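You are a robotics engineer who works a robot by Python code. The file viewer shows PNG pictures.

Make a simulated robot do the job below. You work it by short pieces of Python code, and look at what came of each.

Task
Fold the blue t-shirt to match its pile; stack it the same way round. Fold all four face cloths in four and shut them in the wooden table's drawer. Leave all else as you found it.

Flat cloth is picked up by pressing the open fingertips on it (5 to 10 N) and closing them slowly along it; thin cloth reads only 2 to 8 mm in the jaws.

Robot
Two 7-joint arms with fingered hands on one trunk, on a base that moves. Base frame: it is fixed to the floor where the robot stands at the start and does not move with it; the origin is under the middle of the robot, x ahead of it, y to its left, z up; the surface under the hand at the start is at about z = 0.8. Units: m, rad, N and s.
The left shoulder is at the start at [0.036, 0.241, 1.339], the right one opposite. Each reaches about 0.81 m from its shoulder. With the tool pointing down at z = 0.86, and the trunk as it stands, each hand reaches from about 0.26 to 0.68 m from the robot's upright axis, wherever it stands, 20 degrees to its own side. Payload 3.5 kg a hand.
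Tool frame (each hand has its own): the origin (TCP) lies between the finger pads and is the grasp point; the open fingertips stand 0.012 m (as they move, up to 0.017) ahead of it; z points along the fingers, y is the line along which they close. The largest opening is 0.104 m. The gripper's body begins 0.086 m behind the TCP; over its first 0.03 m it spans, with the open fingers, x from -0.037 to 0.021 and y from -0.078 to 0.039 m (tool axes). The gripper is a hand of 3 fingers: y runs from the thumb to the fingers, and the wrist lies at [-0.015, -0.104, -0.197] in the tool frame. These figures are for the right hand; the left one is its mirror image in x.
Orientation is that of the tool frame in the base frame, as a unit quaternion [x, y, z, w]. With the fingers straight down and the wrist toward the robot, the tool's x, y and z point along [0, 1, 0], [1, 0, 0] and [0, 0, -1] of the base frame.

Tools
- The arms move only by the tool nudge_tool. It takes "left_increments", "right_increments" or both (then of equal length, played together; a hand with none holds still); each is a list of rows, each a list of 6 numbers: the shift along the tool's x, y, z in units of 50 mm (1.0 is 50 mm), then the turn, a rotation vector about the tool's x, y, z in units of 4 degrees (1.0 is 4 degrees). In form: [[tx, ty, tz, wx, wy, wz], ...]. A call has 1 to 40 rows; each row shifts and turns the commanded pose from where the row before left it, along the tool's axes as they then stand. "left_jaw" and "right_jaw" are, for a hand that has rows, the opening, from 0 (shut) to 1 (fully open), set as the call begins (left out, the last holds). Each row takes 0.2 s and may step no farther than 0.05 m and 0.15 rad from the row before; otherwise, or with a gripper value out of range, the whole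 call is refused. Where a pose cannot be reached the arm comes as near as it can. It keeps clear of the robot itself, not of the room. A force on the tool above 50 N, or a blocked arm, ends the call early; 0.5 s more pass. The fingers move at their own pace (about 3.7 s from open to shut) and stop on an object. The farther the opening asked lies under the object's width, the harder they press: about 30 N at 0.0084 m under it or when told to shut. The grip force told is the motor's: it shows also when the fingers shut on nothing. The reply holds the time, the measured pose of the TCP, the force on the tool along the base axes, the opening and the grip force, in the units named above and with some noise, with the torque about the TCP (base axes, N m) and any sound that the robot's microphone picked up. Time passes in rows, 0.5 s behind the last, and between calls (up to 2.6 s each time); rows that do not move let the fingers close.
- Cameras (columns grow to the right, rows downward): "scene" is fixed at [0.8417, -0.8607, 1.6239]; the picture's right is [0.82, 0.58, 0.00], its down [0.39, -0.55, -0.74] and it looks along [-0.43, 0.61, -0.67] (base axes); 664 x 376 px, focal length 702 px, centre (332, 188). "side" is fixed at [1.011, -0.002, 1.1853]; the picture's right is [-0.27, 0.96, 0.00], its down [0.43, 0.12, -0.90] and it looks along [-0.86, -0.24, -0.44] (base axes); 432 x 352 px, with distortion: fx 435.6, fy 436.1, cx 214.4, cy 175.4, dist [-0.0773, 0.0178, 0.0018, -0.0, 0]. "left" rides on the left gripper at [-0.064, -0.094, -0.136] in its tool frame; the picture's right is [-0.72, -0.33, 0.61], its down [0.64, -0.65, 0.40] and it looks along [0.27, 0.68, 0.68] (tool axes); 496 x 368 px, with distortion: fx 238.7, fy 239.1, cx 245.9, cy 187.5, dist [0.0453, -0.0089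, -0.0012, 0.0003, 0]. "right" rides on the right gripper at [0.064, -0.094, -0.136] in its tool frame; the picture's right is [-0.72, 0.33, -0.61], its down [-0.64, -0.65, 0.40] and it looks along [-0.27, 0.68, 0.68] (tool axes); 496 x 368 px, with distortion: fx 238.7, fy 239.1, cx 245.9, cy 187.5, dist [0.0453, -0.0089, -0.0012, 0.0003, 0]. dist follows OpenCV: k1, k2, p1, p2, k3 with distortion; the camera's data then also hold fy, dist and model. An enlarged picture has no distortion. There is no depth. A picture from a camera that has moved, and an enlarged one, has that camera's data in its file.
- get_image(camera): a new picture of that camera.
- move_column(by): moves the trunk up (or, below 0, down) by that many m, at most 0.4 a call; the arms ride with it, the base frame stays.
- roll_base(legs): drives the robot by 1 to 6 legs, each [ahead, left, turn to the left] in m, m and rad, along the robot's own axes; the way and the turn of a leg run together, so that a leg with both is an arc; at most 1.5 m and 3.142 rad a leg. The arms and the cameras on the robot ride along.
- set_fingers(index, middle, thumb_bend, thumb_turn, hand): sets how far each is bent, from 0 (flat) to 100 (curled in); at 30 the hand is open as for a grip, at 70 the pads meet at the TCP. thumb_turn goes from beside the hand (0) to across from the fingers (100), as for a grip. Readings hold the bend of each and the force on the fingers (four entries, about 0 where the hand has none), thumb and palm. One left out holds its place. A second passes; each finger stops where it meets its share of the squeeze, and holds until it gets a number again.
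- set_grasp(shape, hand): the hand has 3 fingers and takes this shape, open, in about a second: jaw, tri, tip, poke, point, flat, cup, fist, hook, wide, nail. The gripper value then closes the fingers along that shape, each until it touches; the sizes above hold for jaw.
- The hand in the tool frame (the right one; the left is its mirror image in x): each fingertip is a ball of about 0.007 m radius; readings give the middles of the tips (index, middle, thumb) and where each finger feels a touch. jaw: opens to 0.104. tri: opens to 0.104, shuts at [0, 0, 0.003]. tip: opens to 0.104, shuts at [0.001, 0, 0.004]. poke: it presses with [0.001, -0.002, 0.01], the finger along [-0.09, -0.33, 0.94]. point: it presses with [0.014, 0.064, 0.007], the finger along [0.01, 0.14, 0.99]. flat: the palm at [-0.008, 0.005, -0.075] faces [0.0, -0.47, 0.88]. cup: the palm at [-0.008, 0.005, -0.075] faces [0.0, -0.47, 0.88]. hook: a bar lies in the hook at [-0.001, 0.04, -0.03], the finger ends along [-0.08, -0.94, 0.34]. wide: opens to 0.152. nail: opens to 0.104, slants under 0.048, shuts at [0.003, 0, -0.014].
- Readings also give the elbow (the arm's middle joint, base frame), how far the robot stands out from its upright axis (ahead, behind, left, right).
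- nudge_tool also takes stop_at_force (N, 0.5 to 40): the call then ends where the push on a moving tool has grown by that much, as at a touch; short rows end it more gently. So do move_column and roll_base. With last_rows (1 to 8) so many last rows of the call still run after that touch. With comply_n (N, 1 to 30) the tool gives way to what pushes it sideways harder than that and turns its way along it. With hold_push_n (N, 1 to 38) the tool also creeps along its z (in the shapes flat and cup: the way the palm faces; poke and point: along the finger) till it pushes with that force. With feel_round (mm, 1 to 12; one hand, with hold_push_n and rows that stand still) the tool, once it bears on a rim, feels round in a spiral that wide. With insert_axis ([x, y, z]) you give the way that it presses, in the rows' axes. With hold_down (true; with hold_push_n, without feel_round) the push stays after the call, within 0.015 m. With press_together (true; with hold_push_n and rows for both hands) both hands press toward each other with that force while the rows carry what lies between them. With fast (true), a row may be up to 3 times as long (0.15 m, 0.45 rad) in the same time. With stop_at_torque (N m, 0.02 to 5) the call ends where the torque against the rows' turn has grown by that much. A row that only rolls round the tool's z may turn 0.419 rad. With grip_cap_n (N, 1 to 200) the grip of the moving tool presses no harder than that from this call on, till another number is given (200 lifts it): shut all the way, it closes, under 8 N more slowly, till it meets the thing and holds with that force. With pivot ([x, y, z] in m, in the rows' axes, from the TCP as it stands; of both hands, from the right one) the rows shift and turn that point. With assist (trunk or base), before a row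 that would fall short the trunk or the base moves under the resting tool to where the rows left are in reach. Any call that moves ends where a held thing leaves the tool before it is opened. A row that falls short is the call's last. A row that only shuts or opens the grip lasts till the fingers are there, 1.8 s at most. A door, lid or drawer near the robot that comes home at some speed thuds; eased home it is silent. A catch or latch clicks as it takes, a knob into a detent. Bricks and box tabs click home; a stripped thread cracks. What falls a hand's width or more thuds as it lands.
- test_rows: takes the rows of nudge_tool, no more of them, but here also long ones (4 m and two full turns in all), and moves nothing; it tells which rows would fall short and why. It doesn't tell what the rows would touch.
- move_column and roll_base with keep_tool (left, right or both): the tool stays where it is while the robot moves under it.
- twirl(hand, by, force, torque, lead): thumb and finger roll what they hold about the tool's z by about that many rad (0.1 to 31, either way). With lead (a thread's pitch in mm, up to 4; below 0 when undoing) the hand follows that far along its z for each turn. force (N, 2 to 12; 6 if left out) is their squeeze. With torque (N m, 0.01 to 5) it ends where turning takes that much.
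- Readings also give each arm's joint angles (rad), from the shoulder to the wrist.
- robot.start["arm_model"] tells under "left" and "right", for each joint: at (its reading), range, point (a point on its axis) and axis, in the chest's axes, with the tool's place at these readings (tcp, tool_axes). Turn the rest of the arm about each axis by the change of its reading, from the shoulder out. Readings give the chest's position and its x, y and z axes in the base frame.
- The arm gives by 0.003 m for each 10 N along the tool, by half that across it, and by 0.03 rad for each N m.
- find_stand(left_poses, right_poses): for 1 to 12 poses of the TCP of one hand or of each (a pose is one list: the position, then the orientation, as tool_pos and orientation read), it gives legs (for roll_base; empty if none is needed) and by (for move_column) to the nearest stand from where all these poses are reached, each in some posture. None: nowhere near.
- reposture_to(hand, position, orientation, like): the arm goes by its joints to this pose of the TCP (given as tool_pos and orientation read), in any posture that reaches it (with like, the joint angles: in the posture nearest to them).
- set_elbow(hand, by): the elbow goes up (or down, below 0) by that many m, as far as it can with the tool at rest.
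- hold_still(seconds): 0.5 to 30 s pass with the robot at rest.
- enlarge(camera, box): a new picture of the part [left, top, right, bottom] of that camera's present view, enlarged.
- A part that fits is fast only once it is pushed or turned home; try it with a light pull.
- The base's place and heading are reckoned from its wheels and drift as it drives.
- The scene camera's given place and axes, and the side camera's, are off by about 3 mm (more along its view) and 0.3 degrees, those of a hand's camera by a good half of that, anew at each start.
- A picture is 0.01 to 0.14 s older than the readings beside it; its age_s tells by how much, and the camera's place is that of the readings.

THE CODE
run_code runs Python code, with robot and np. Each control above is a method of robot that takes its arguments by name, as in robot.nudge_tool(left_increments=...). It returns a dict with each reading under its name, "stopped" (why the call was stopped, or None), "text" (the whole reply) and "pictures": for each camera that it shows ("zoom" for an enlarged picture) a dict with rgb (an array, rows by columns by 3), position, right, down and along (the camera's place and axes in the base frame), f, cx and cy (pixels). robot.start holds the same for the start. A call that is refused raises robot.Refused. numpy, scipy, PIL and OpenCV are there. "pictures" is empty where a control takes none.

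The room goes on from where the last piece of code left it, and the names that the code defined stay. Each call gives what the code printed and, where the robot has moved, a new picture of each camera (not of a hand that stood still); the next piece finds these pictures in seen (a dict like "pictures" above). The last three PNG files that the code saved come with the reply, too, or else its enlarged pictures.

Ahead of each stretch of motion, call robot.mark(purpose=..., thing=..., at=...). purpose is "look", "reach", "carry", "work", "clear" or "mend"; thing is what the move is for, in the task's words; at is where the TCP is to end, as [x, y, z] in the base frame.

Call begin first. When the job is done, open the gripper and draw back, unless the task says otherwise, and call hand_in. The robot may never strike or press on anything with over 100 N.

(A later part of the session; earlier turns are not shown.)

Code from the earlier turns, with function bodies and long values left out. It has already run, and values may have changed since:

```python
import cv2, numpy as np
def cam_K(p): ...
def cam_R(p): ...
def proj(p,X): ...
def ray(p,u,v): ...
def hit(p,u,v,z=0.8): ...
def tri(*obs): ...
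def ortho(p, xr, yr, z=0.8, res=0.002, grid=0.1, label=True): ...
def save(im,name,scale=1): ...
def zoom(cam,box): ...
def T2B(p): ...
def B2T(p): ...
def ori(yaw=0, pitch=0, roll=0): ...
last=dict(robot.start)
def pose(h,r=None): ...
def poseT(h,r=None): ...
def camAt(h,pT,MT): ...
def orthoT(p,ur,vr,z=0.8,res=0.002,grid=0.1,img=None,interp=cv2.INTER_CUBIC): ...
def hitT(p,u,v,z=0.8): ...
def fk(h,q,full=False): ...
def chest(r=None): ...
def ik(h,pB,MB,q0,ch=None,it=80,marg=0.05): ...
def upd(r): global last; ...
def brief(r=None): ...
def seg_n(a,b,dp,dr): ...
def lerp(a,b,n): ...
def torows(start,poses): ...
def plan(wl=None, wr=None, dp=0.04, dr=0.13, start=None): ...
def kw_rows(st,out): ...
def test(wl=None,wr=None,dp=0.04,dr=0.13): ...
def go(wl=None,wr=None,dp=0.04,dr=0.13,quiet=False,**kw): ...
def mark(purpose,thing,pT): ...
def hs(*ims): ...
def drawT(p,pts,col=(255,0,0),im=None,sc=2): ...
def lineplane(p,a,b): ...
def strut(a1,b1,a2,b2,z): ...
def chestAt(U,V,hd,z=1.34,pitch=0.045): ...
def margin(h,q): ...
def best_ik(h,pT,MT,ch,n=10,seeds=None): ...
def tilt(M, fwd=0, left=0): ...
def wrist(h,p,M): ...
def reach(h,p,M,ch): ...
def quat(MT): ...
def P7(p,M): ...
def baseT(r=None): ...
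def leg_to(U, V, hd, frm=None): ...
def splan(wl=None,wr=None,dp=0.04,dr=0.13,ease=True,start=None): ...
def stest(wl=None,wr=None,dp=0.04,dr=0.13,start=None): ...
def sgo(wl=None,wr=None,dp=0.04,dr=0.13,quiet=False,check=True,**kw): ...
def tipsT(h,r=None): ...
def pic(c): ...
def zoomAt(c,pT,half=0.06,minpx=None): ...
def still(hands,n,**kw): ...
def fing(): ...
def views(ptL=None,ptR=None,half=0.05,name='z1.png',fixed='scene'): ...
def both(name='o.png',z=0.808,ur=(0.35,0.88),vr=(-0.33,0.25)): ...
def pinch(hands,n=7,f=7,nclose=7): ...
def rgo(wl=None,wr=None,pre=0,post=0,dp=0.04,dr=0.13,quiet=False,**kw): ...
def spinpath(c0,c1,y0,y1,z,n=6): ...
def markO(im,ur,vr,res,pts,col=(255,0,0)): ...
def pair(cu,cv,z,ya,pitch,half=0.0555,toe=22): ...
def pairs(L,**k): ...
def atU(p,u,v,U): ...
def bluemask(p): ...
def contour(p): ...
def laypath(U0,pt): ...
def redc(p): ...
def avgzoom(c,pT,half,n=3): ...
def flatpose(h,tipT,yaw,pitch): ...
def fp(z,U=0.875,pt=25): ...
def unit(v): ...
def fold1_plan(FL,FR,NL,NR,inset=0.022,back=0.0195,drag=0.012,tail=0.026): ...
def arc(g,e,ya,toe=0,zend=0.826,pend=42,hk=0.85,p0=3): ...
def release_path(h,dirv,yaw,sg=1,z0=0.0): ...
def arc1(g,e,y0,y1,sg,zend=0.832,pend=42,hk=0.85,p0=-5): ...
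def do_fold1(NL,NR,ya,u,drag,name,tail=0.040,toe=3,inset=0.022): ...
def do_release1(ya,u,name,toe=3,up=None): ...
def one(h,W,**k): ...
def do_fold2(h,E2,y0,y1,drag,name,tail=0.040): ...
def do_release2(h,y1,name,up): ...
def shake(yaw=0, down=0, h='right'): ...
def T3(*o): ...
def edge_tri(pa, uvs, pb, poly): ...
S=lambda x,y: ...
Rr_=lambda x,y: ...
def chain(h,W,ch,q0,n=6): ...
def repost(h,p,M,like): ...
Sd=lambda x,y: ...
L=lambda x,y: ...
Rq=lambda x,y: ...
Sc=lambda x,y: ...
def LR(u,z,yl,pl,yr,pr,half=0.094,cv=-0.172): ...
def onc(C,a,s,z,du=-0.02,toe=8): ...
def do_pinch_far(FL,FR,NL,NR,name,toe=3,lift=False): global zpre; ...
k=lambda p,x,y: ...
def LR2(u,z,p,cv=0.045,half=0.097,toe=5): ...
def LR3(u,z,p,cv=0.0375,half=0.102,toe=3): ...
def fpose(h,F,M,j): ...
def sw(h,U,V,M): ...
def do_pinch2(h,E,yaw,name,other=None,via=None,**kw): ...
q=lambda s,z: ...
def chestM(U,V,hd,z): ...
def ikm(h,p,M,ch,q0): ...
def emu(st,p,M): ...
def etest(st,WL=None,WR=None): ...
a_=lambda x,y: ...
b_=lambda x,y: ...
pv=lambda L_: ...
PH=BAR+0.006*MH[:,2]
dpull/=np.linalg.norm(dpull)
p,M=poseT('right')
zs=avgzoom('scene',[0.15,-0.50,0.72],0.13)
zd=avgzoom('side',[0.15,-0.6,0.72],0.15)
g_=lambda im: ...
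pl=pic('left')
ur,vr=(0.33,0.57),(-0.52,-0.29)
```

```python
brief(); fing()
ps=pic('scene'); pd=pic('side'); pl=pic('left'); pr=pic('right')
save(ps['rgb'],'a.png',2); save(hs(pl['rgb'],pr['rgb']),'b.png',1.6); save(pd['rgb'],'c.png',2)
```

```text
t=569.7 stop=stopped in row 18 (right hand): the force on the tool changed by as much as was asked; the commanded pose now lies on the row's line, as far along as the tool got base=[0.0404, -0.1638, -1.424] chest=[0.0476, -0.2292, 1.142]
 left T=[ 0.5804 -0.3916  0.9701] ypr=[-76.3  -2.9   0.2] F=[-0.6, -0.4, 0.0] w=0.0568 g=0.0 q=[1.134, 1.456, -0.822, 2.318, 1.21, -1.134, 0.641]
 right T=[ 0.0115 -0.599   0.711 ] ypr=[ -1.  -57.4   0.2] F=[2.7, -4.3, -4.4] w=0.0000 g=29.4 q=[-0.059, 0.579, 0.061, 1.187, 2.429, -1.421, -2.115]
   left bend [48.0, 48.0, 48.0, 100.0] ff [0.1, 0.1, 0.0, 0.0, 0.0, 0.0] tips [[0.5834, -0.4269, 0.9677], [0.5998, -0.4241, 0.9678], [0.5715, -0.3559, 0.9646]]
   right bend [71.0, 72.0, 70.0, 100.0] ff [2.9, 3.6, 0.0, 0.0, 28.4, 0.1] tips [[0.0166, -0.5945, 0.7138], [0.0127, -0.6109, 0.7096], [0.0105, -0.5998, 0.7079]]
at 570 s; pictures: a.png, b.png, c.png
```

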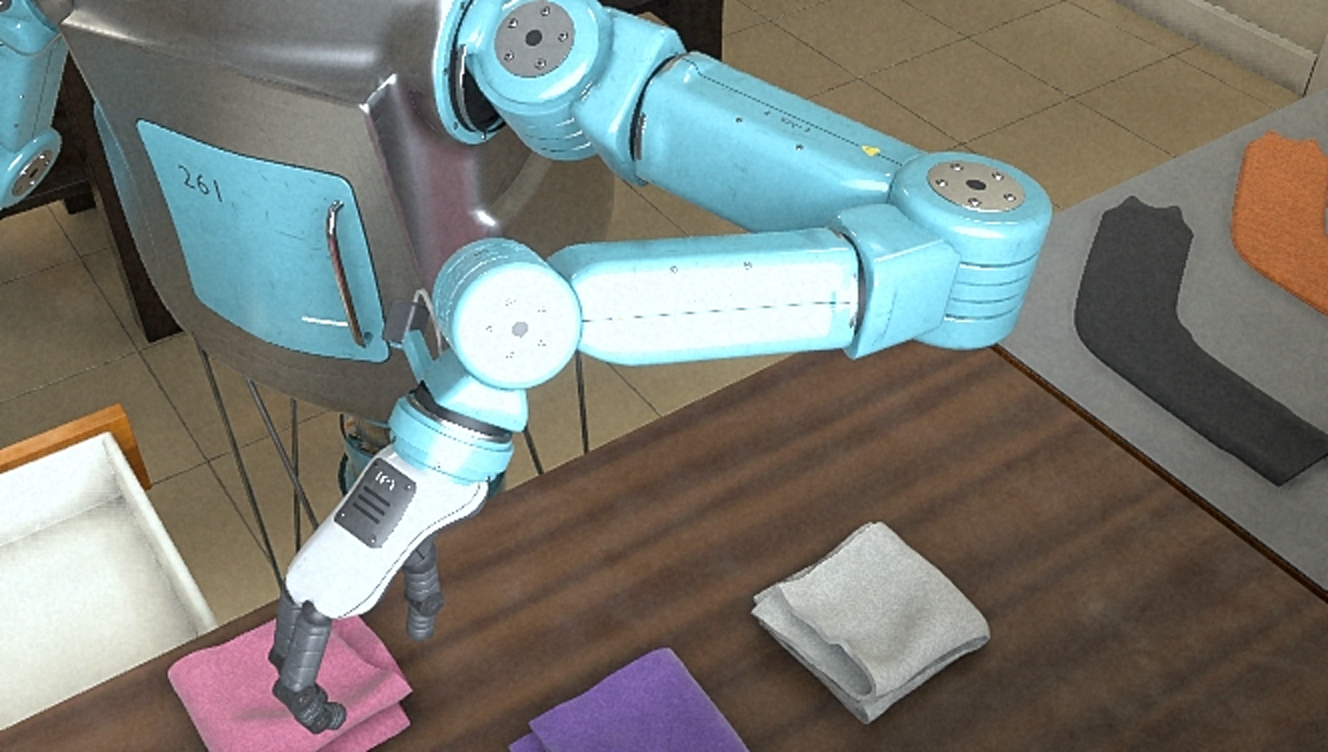

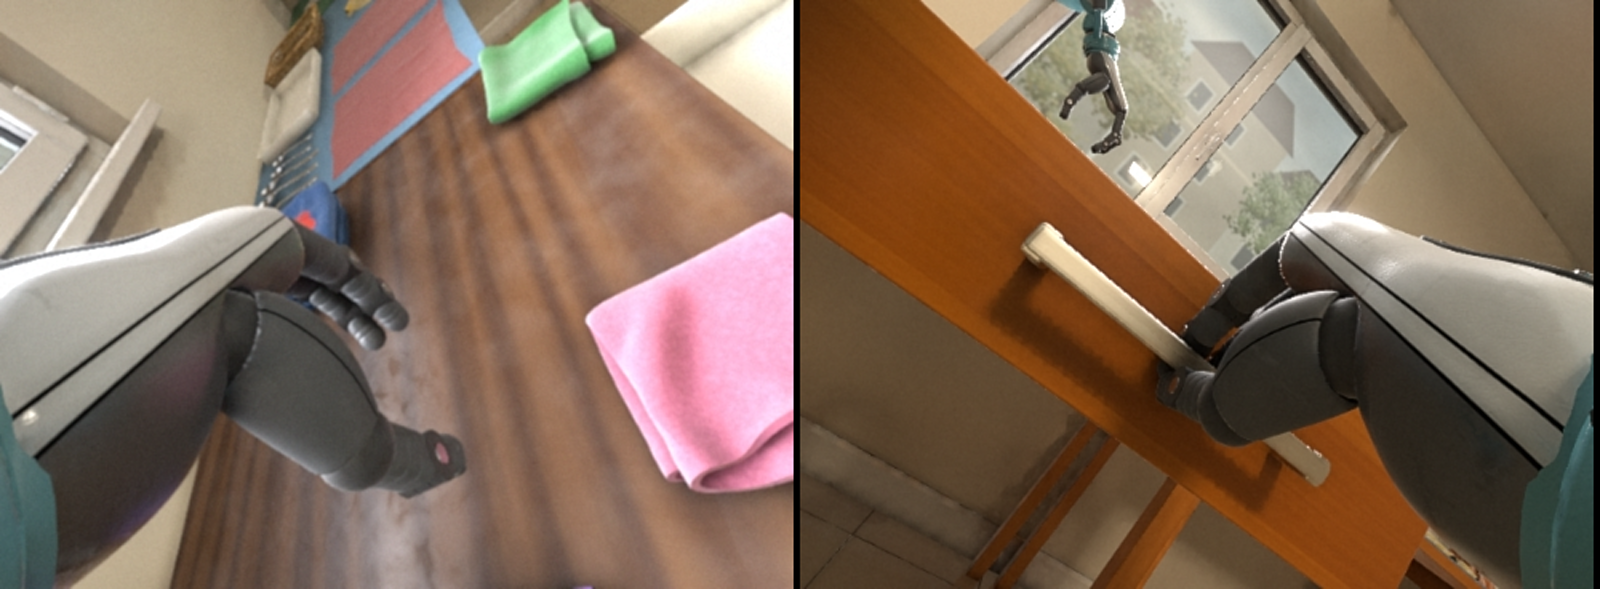

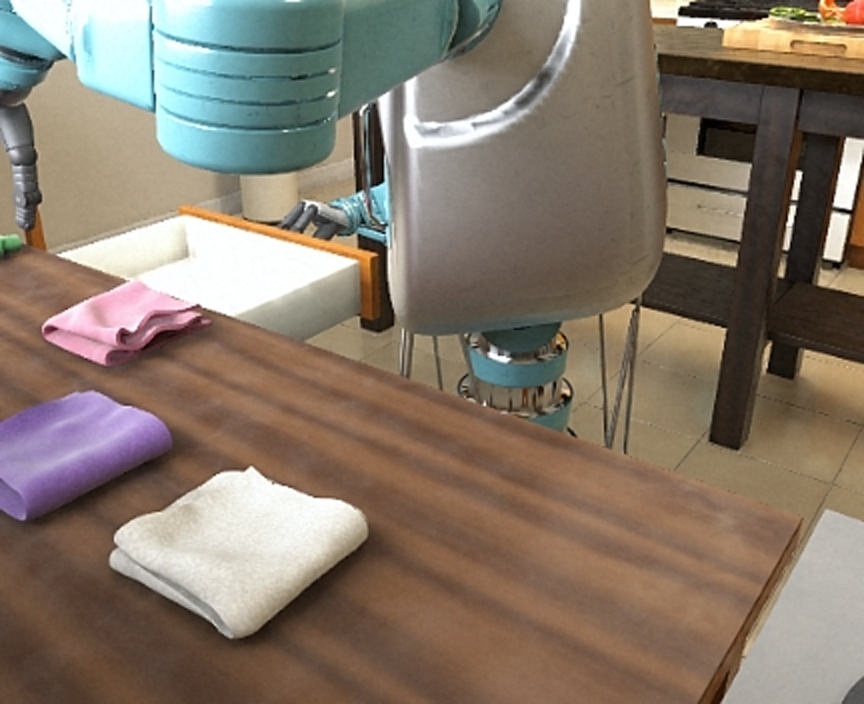

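```python
save(orthoT(pl,(0.30,0.62),(-0.60,-0.28),z=0.81,res=0.0005,grid=0.02),'a.png')
M=ori(-88,-8)
P,_=fpose('left',(0.455,-0.488,0.815),M,0.36); print(P)
print(stest([((P[0]+0.01,P[1]+0.005,0.88),M),(P,M),((P[0],P[1],0.99),ori(-90,0)),((0.14,-0.50,0.97),None),((0.14,-0.48,0.80),None),((0.14,-0.588,0.70),None)]))
print(last['left_elbow'] if 'left_elbow' in last else [k_ for k_ in last])
```

```text
[ 0.45162964 -0.46311988  0.82204547]
35 rows: ["left hand would fall short: row 28, 29, 30 (row 28: the arm would meet the robot's body; short by 0.01 m and 0.0 rad; another posture of the arm reaches the last pose; with assist the robot looks for a place from which the rows are in reach)"]
False
[0.59, -0.224, 1.122]
at 570 s; pictures: scene, side, a.png
```

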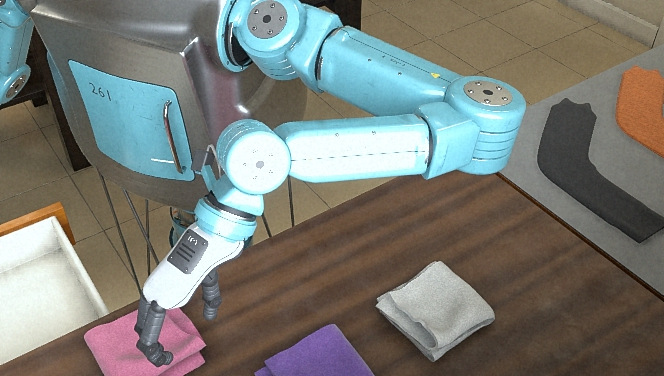

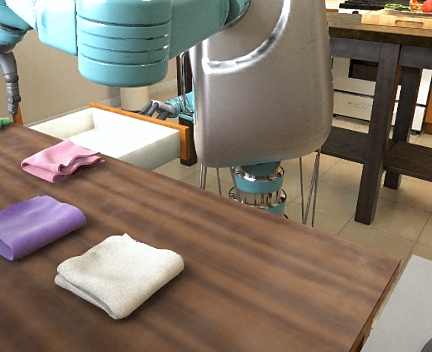

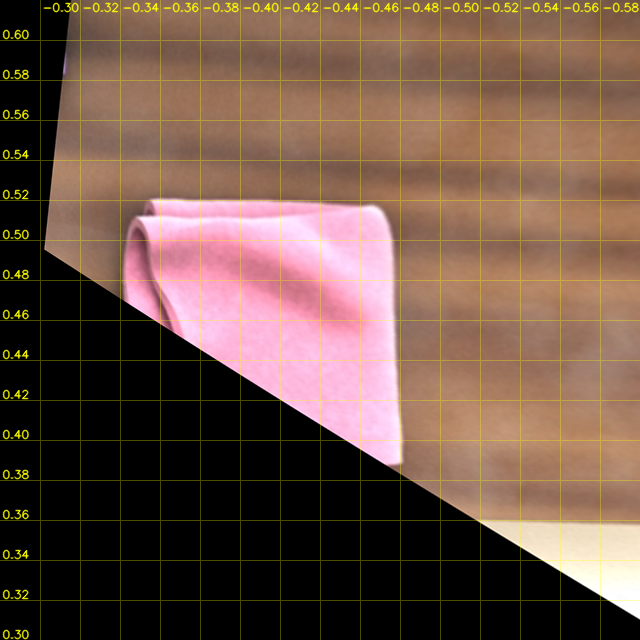

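```python
M=ori(-88,-8)
P,_=fpose('left',(0.455,-0.488,0.815),M,0.36)
for pit in (-8,-14,-20):
  for v0 in (-0.49,-0.51):
    print(pit,v0,end=' ')
    stest([((P[0]+0.01,P[1]+0.005,0.88),M),(P,M),((P[0],P[1],0.97),M),((0.28,-0.50,0.96),ori(-90,pit)),((0.145,v0,0.87),None),((0.145,v0,0.78),None),((0.145,-0.56,0.725),None),((0.145,-0.595,0.70),None)],dp=0.048)
```

```text
-8 -0.49 28 rows: ['every row is in reach']
-8 -0.51 28 rows: ['every row is in reach']
-14 -0.49 28 rows: ['every row is in reach']
-14 -0.51 28 rows: ['every row is in reach']
-20 -0.49 28 rows: ['every row is in reach']
-20 -0.51 28 rows: ['every row is in reach']
at 570 s; pictures: scene, side
```

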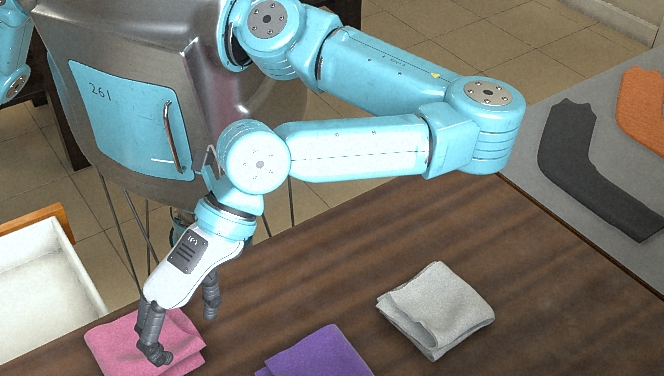

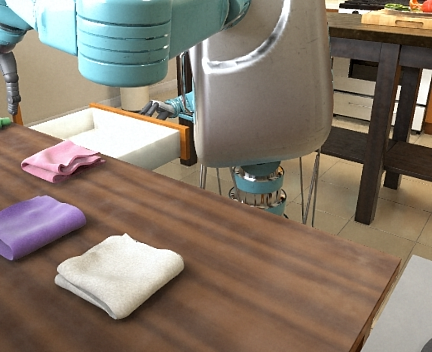

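```python
M=ori(-92,-8)
P,_=fpose('left',(0.452,-0.490,0.815),M,0.37)
mark('reach','pink face cloth',P)
one('left',[((P[0]+0.03,P[1]+0.015,0.895),M),((P[0],P[1],0.845),M)],left_jaw=0.37,left_increments=None) if False else one('left',[((P[0]+0.03,P[1]+0.015,0.895),M),((P[0],P[1],0.845),M)],left_jaw=0.37)
fing()
z1=zoomAt('scene',(0.47,-0.46,0.82),0.08); z2=zoomAt('side',(0.47,-0.46,0.82),0.08); pl=pic('left')
save(hs(z1['rgb'],z2['rgb']),'a.png',1.3); save(pl['rgb'],'b.png',2.4)
```

```text
t=572.1 stop=None base=[0.0405, -0.1639, -1.424] chest=[0.0474, -0.2295, 1.1415]
 left T=[ 0.451  -0.4642  0.8457] ypr=[-91.9   8.2  -0.1] F=[-0.1, -0.6, 0.4] w=0.0396 g=0.1 q=[1.094, 0.866, -1.089, 2.159, 0.904, -1.34, 0.632]
 right T=[ 0.0112 -0.6002  0.7108] ypr=[ -1.2 -57.3   0.2] F=[2.6, -7.5, -2.8] w=0.0000 g=29.8 q=[-0.061, 0.581, 0.061, 1.19, 2.429, -1.417, -2.11]
   left bend [55.0, 55.0, 54.0, 100.0] ff [0.0, 0.0, 0.0, 0.1, 0.0, 0.0] tips [[0.4448, -0.4893, 0.8382], [0.4613, -0.4895, 0.8383], [0.4519, -0.4369, 0.847]]
   right bend [71.0, 72.0, 71.0, 100.0] ff [5.2, 3.0, 0.0, 0.0, 28.6, 0.0] tips [[0.0165, -0.5934, 0.714], [0.0124, -0.6098, 0.7089], [0.0102, -0.5988, 0.7075]]
at 572 s; pictures: scene, left, side, a.png, b.png
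```

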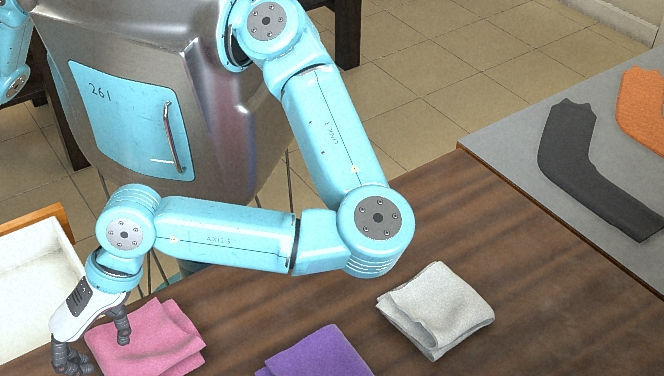

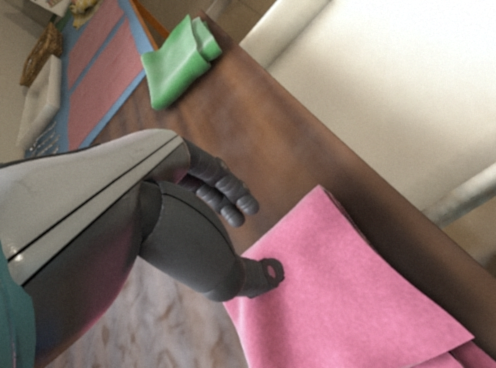

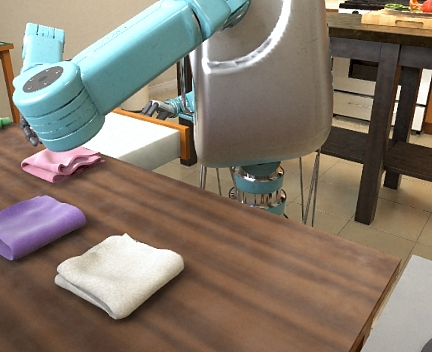

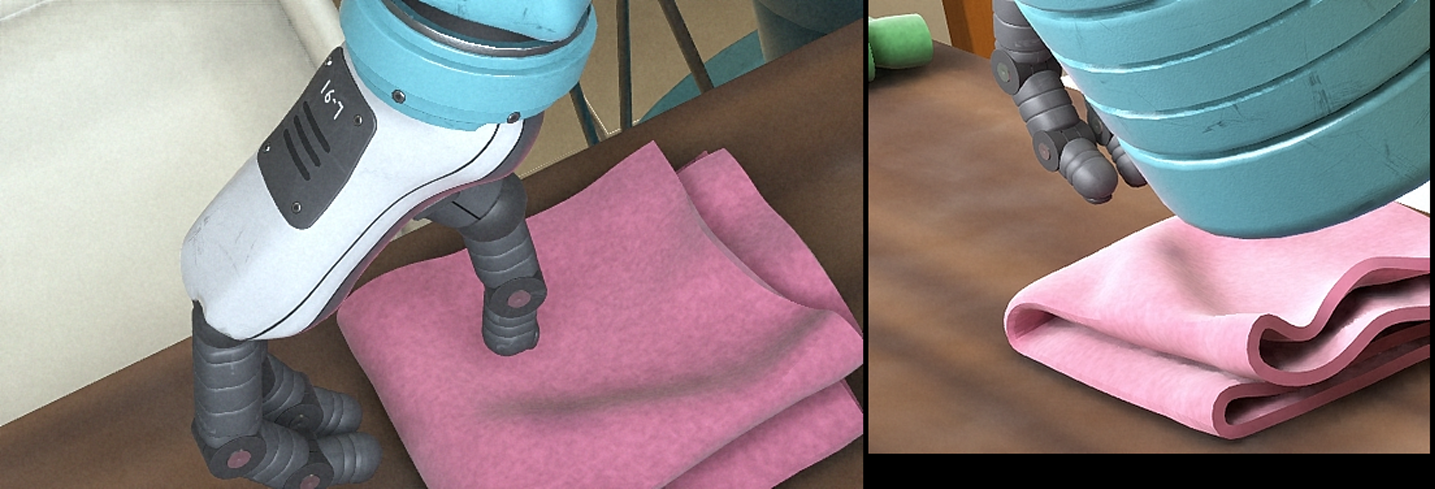

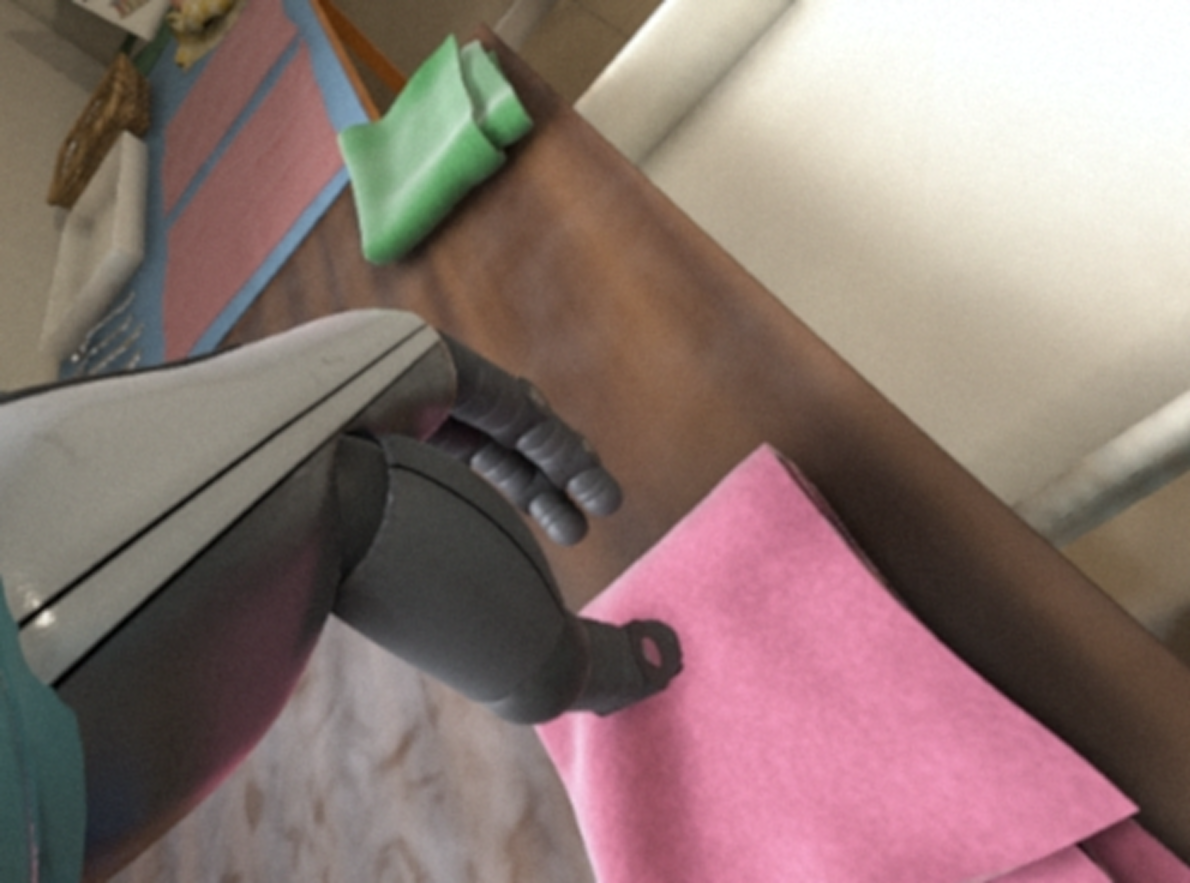

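```python
print('elbow',B2T(np.array(last['left_elbow'])))
save(hs(orthoT(pl,(0.30,0.62),(-0.60,-0.28),z=0.81,res=0.0005,grid=0.02),orthoT(pl,(0.15,0.47),(-0.86,-0.38),z=0.755,res=0.00075,grid=0.04)),'a.png')
for nm,(x,y) in dict(farfloor=(640,165),farfloor2=(815,0),fartop=(575,108),fartop2=(665,0),near_in=(1015,510),near_in2=(1190,388),near_out=(1055,545),near_out2=(1190,460)).items():
    print(nm,[hitT(pl,x/2.4,y/2.4,z).round(3).tolist() for z in (0.67,0.68,0.69,0.755)])
```

```text
elbow [ 0.61536733 -0.15389621  1.016     ]
farfloor [[0.323, -0.819, 0.67], [0.325, -0.805, 0.68], [0.327, -0.792, 0.69], [0.341, -0.705, 0.755]]
farfloor2 [[0.163, -0.796, 0.67], [0.17, -0.783, 0.68], [0.177, -0.77, 0.69], [0.222, -0.688, 0.755]]
fartop [[0.321, -0.953, 0.67], [0.323, -0.935, 0.68], [0.325, -0.918, 0.69], [0.339, -0.804, 0.755]]
fartop2 [[0.204, -0.953, 0.67], [0.21, -0.935, 0.68], [0.215, -0.918, 0.69], [0.253, -0.804, 0.755]]
near_in [[0.337, -0.443, 0.67], [0.339, -0.441, 0.68], [0.341, -0.439, 0.69], [0.351, -0.428, 0.755]]
near_in2 [[0.258, -0.443, 0.67], [0.262, -0.441, 0.68], [0.266, -0.44, 0.69], [0.292, -0.428, 0.755]]
near_out [[0.338, -0.423, 0.67], [0.339, -0.422, 0.68], [0.341, -0.42, 0.69], [0.351, -0.413, 0.755]]
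near_out2 [[0.281, -0.422, 0.67], [0.284, -0.421, 0.68], [0.287, -0.419, 0.69], [0.309, -0.413, 0.755]]
at 572 s; pictures: a.png
```

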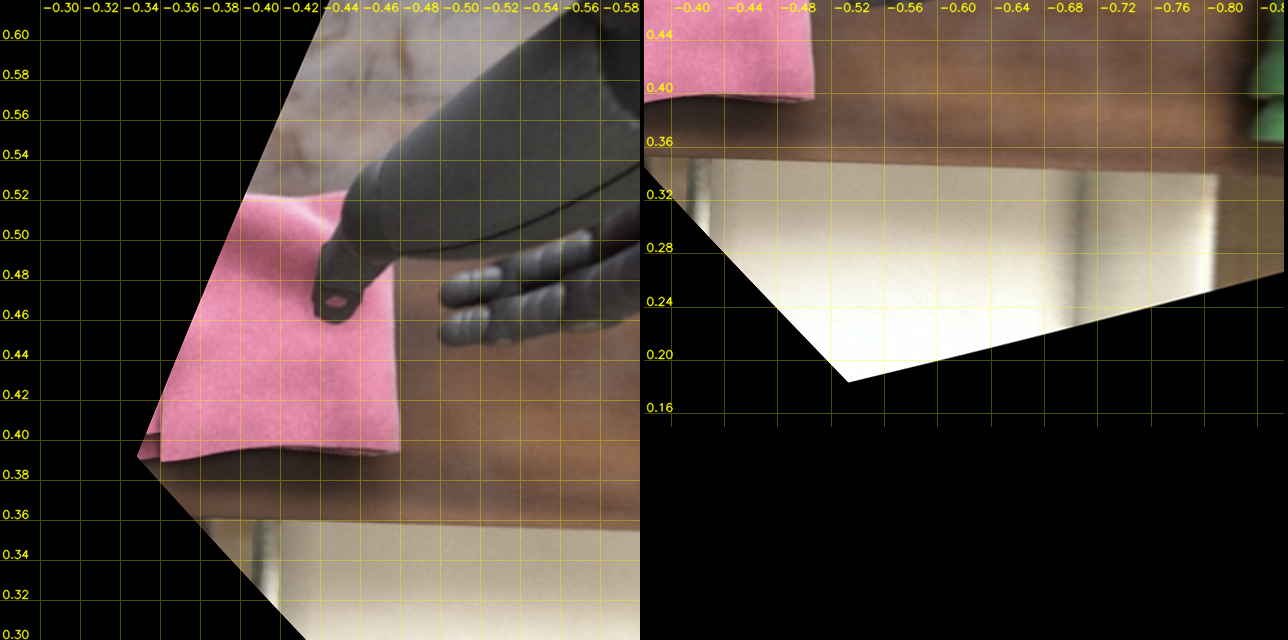

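```python
mark('reach','pink face cloth',(0.452,-0.464,0.815))
one('left',[((0.453,-0.4635,0.820),M)],quiet=True,grip_cap_n=25)
pinch(['left'],n=6,f=7,nclose=8)
z1=zoomAt('scene',(0.47,-0.46,0.82),0.08); z2=zoomAt('side',(0.47,-0.46,0.82),0.06); pl=pic('left')
save(hs(z1['rgb'],z2['rgb']),'a.png',1.3); save(pl['rgb'],'b.png',2.0)
```

```text
press z {'left': np.float64(0.8167)}
t=578.6 stop=None base=[0.0405, -0.1639, -1.424] chest=[0.0475, -0.2289, 1.1416]
 left T=[ 0.4525 -0.4621  0.8178] ypr=[-91.9   7.9  -0. ] F=[0.8, 0.8, 6.9] w=0.0000 g=25.3 q=[1.033, 0.867, -1.114, 2.131, 0.838, -1.278, 0.618]
 right T=[ 0.0119 -0.5991  0.7105] ypr=[ -0.9 -57.3   0.2] F=[4.1, -7.1, -3.9] w=0.0000 g=29.7 q=[-0.059, 0.579, 0.059, 1.19, 2.428, -1.417, -2.112]
   left bend [71.0, 71.0, 62.0, 100.0] ff [0.0, 0.0, 0.0, 0.0, 0.0, 0.0] tips [[0.4462, -0.4596, 0.815], [0.4639, -0.4613, 0.8143], [0.453, -0.4421, 0.8173]]
   right bend [71.0, 73.0, 71.0, 100.0] ff [4.8, 6.5, 0.0, 0.0, 35.0, 0.0] tips [[0.0166, -0.5943, 0.7147], [0.0126, -0.6091, 0.7076], [0.0112, -0.5994, 0.7068]]
at 579 s; pictures: scene, left, side, a.png, b.png
```

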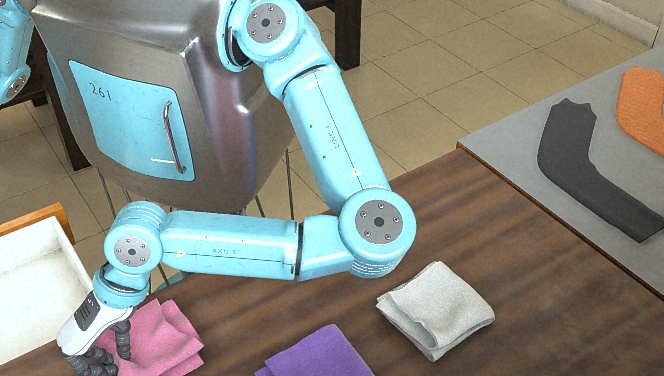

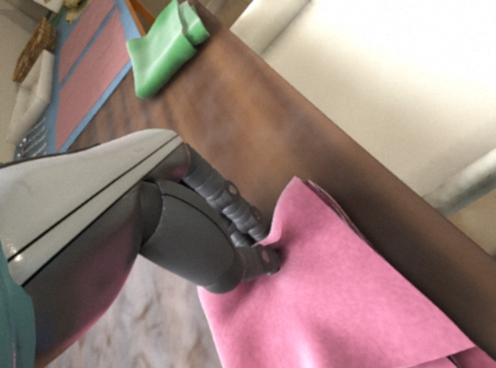

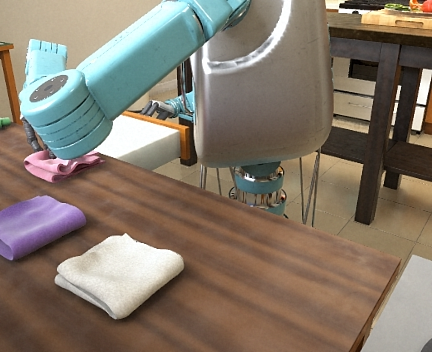

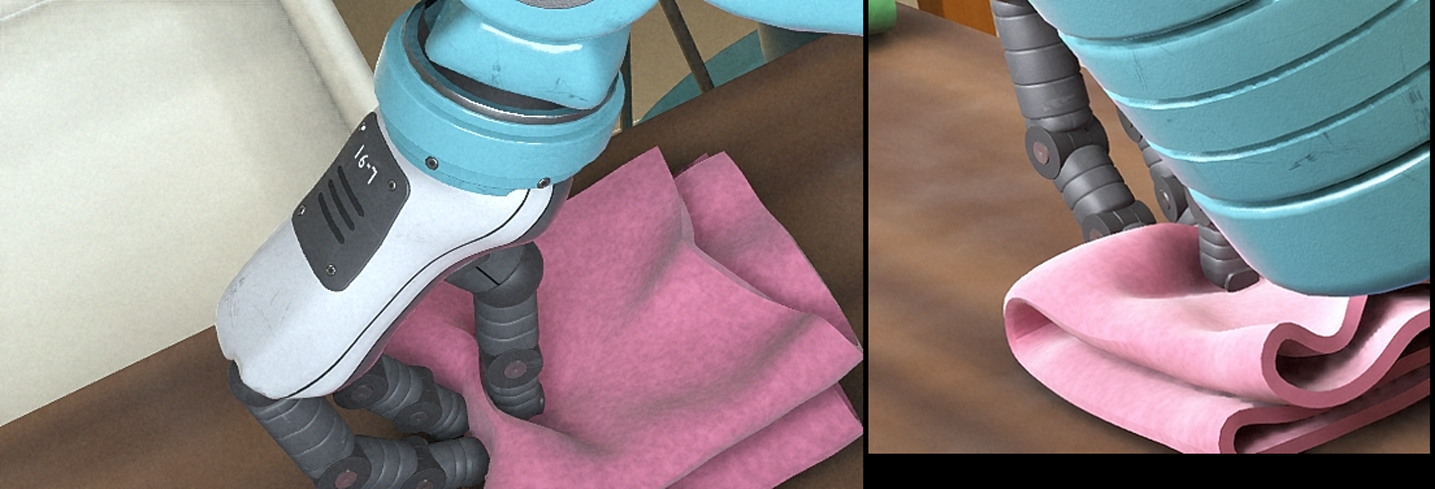

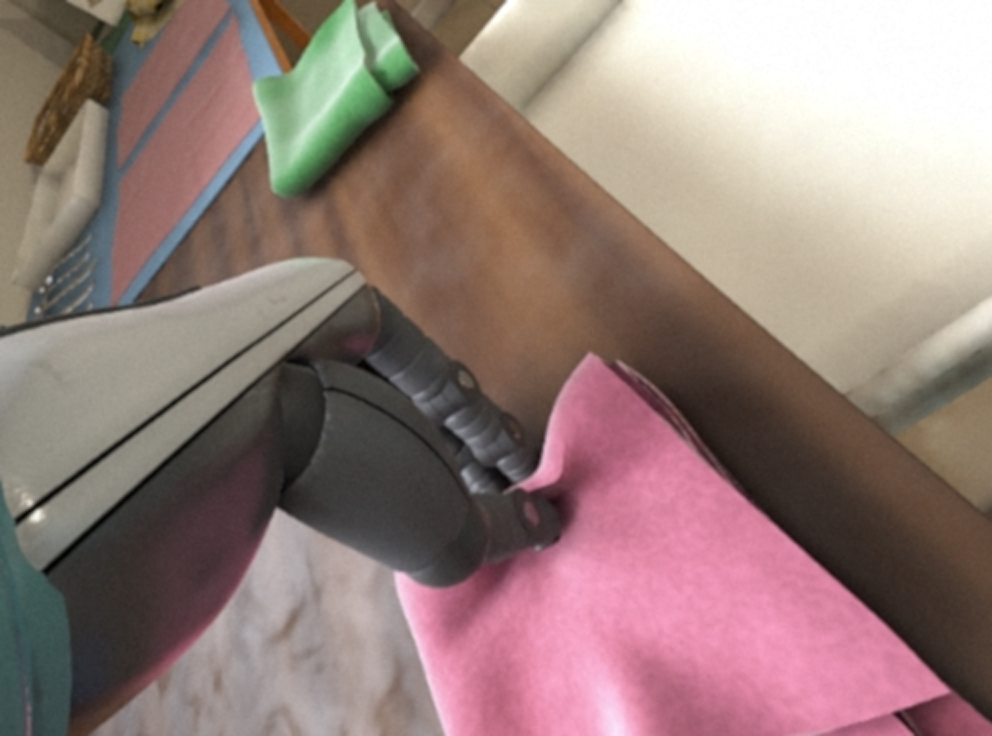

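```python
mark('carry','pink face cloth',(0.145,-0.595,0.70))
one('left',[((0.452,-0.458,0.85),M),((0.450,-0.445,0.895),M)],dp=0.015)
fing()
z1=zoomAt('scene',(0.47,-0.43,0.85),0.1); z2=zoomAt('side',(0.47,-0.43,0.85),0.08); pl=pic('left')
save(hs(z1['rgb'],z2['rgb']),'a.png',1.3); save(pl['rgb'],'b.png',2.0)
```

```text
t=580.3 stop=None base=[0.0405, -0.1639, -1.424] chest=[0.0476, -0.2293, 1.1415]
 left T=[ 0.4508 -0.4451  0.8917] ypr=[-91.9   7.7   0. ] F=[-0.1, -0.4, -0.5] w=0.0000 g=25.1 q=[1.148, 0.918, -1.011, 2.271, 1.011, -1.435, 0.661]
 right T=[ 0.012  -0.5991  0.7105] ypr=[ -1.1 -57.3   0.3] F=[3.8, -6.3, -3.8] w=0.0000 g=29.9 q=[-0.061, 0.581, 0.059, 1.192, 2.428, -1.417, -2.112]
   left bend [71.0, 71.0, 62.0, 100.0] ff [0.1, 0.0, 0.1, 0.1, 0.1, 0.0] tips [[0.4445, -0.4426, 0.8889], [0.4622, -0.4443, 0.8882], [0.4514, -0.425, 0.8911]]
   right bend [71.0, 73.0, 71.0, 100.0] ff [4.8, 6.8, 0.0, 0.0, 34.8, 0.0] tips [[0.0167, -0.5942, 0.7147], [0.0126, -0.6091, 0.7076], [0.0113, -0.5993, 0.7068]]
at 580 s; pictures: scene, left, side, a.png, b.png
```

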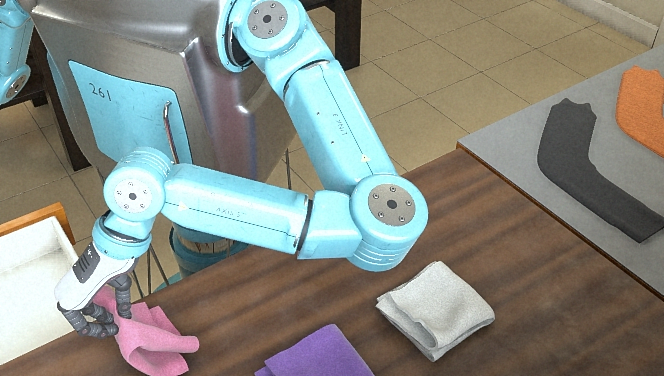

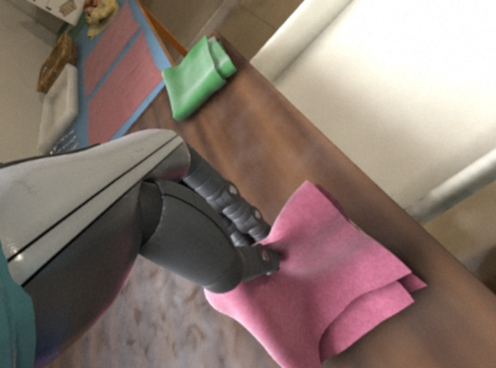

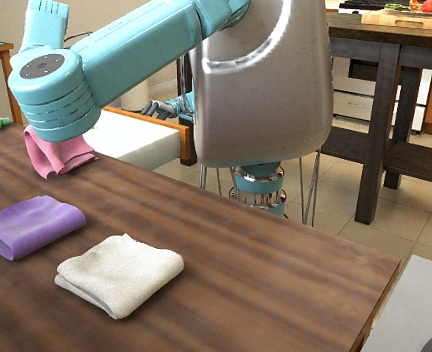

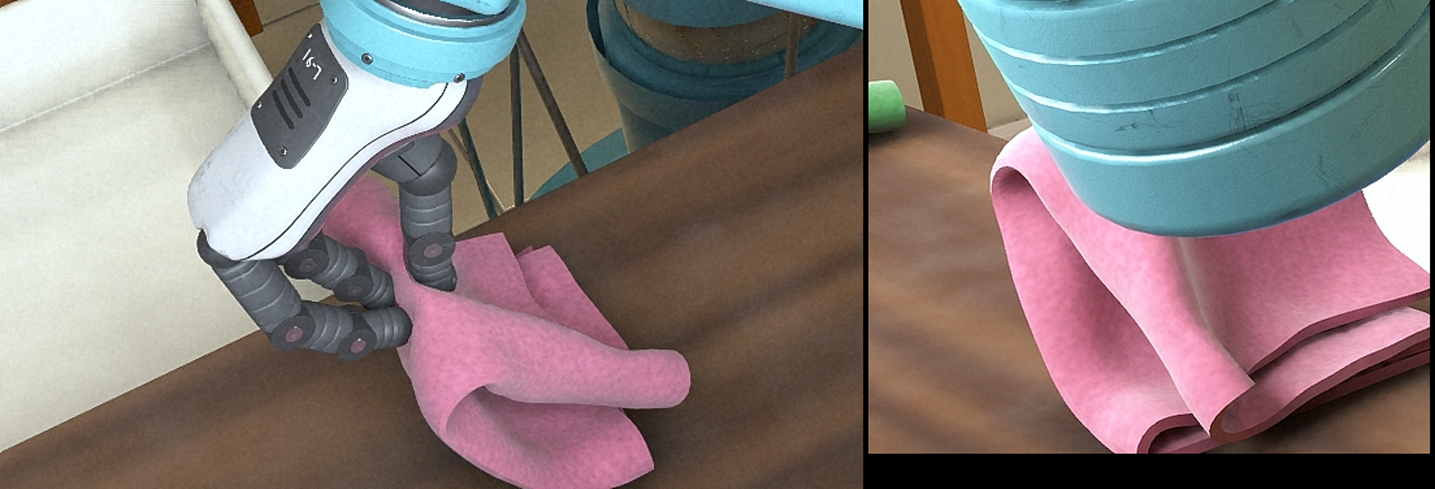

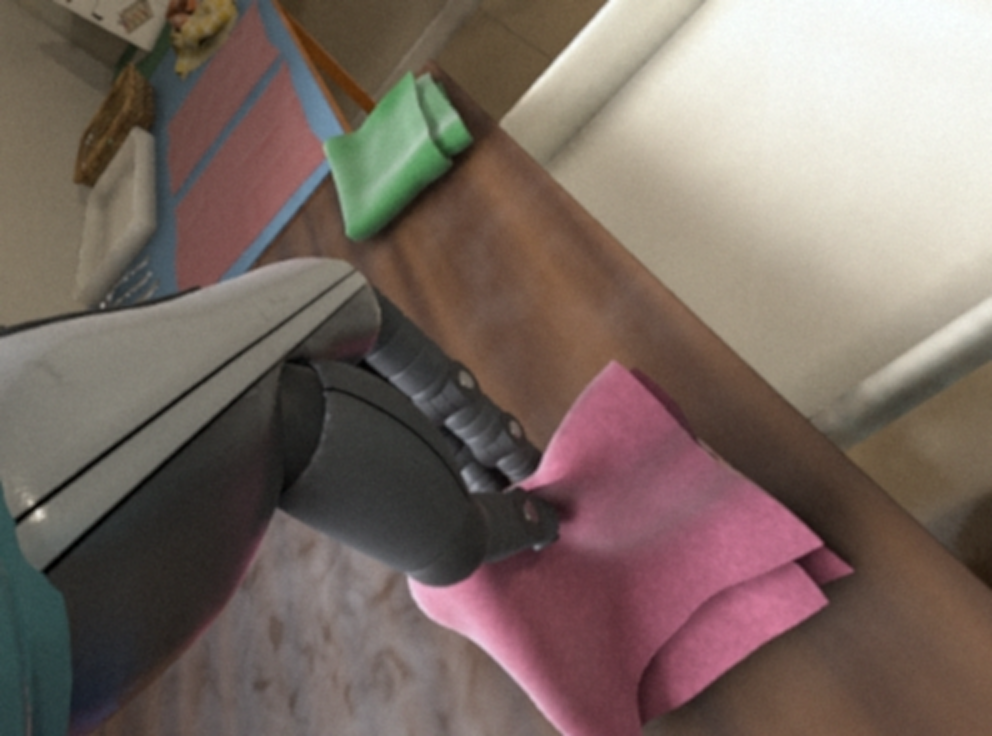

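```python
M2=ori(-91.4,-8)
one('left',[((0.435,-0.445,0.945),M),((0.32,-0.485,0.955),M2),((0.19,-0.505,0.925),M2),((0.16,-0.505,0.885),M2)],dp=0.028)
fing(); print('elbow',B2T(np.array(last['left_elbow'])))
z1=zoomAt('scene',(0.18,-0.5,0.78),0.16); z2=zoomAt('side',(0.18,-0.5,0.8),0.14); pl=pic('left')
save(hs(z1['rgb'],z2['rgb']),'a.png',1.3); save(pl['rgb'],'b.png',2.4)
```

```text
t=583.8 stop=None base=[0.0405, -0.1639, -1.424] chest=[0.0475, -0.2293, 1.1419]
 left T=[ 0.159  -0.5033  0.8844] ypr=[-91.8   8.1   0.4] F=[0.2, -0.8, -0.2] w=0.0000 g=25.0 q=[1.496, -0.038, -1.534, 1.962, 0.845, -1.639, 1.389]
 right T=[ 0.0119 -0.5992  0.7103] ypr=[ -1.1 -57.3   0.3] F=[3.5, -6.6, -4.1] w=0.0000 g=30.0 q=[-0.059, 0.579, 0.059, 1.189, 2.428, -1.417, -2.112]
   left bend [71.0, 71.0, 62.0, 100.0] ff [0.1, 0.0, 0.1, 0.1, 0.1, 0.0] tips [[0.1527, -0.5008, 0.8816], [0.1704, -0.5025, 0.881], [0.1595, -0.4833, 0.8839]]
   right bend [71.0, 73.0, 72.0, 100.0] ff [5.6, 6.1, 0.1, 0.1, 32.0, 0.1] tips [[0.0167, -0.5941, 0.7128], [0.0121, -0.61, 0.7077], [0.0115, -0.5989, 0.7083]]
elbow [ 0.44776367 -0.37389397  1.062     ]
at 585 s; pictures: scene, left, side, a.png, b.png
```

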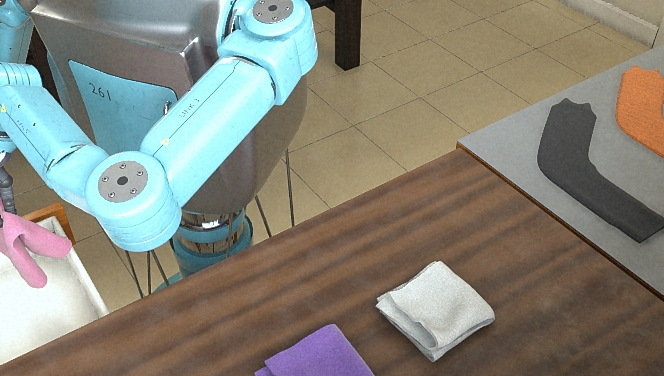

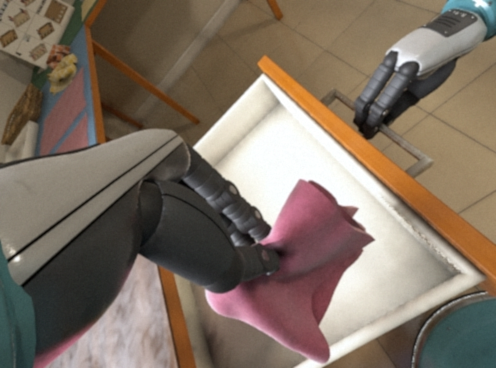

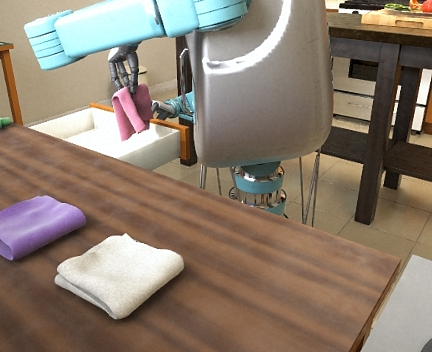

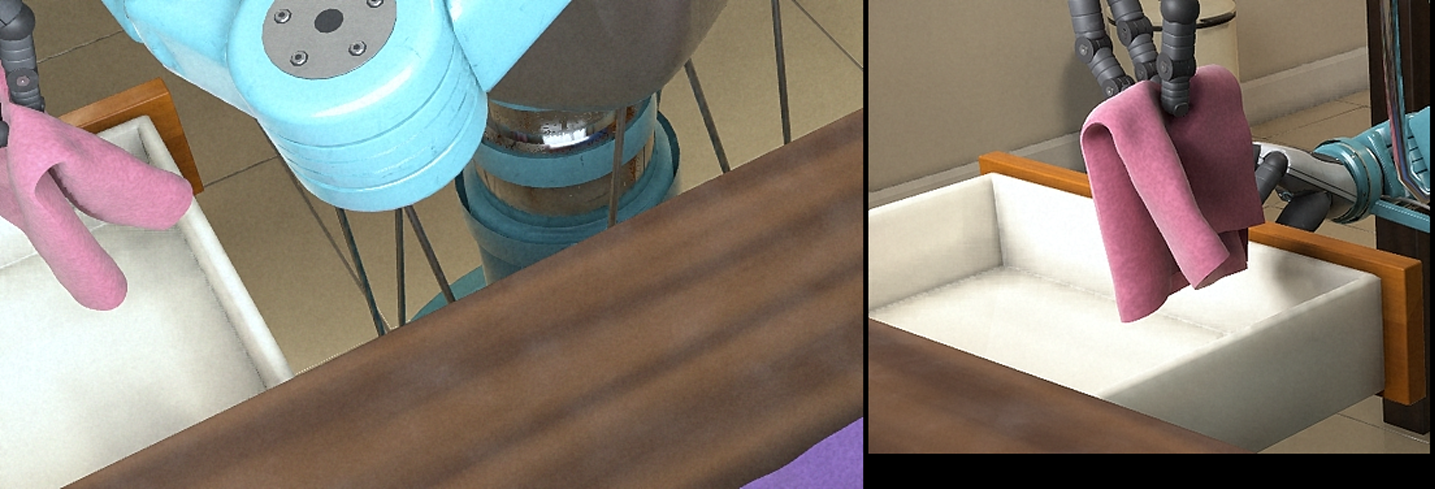

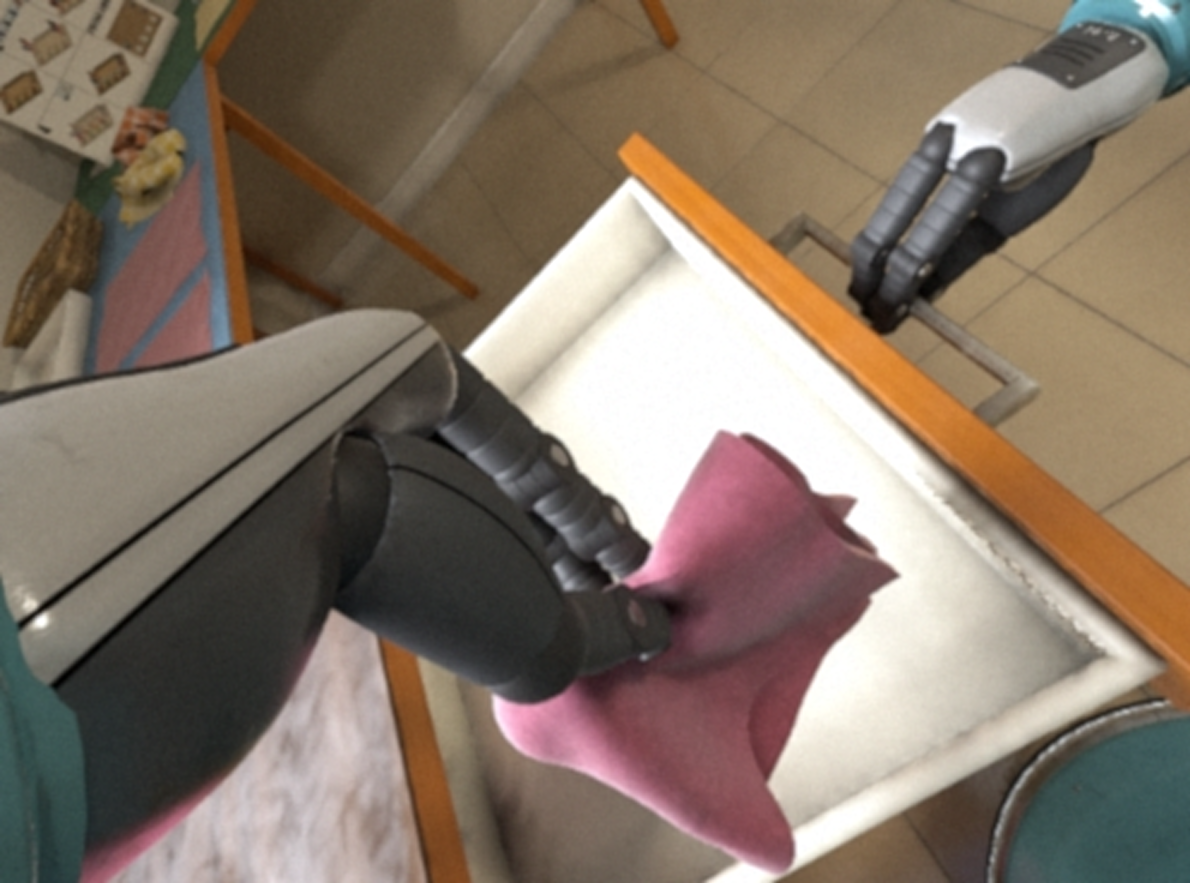

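```python
save(hs(orthoT(pl,(0.0,0.46),(-0.86,-0.38),z=0.755,res=0.00075,grid=0.04),orthoT(pl,(0.0,0.46),(-0.86,-0.38),z=0.685,res=0.00075,grid=0.04)),'a.png')
s1=1.3; w1=z1['rgb'].shape[1]+4
def A(x,y): return (z1,x/s1,y/s1)
def B(x,y): return (z2,x/s1-w1,y/s1)
print('back half corner',T3(A(105,305),B(1128,320)))
print('top half corner',T3(A(186,222),B(1205,285)),T3(B(1205,285),(pl,785/2.4,868/2.4)))
print('floor far corner',T3(B(1003,266),(pl,672/2.4,246/2.4)), 'top far', T3(B(994,175),(pl,632/2.4,192/2.4)))
print('panel far top',T3(B(980,156),(pl,620/2.4,153/2.4)))
```

```text
back half corner (array([ 0.2173, -0.4879,  0.7544]), 0.001)
top half corner (array([ 0.2102, -0.4281,  0.7864]), 0.0028) (array([ 0.2049, -0.4226,  0.7871]), 0.006)
floor far corner (array([ 0.0589, -0.8011,  0.6749]), 0.0018) top far (array([ 0.0585, -0.7971,  0.7473]), 0.003)
panel far top (array([ 0.0442, -0.8303,  0.7531]), 0.0023)
at 585 s; pictures: a.png
```

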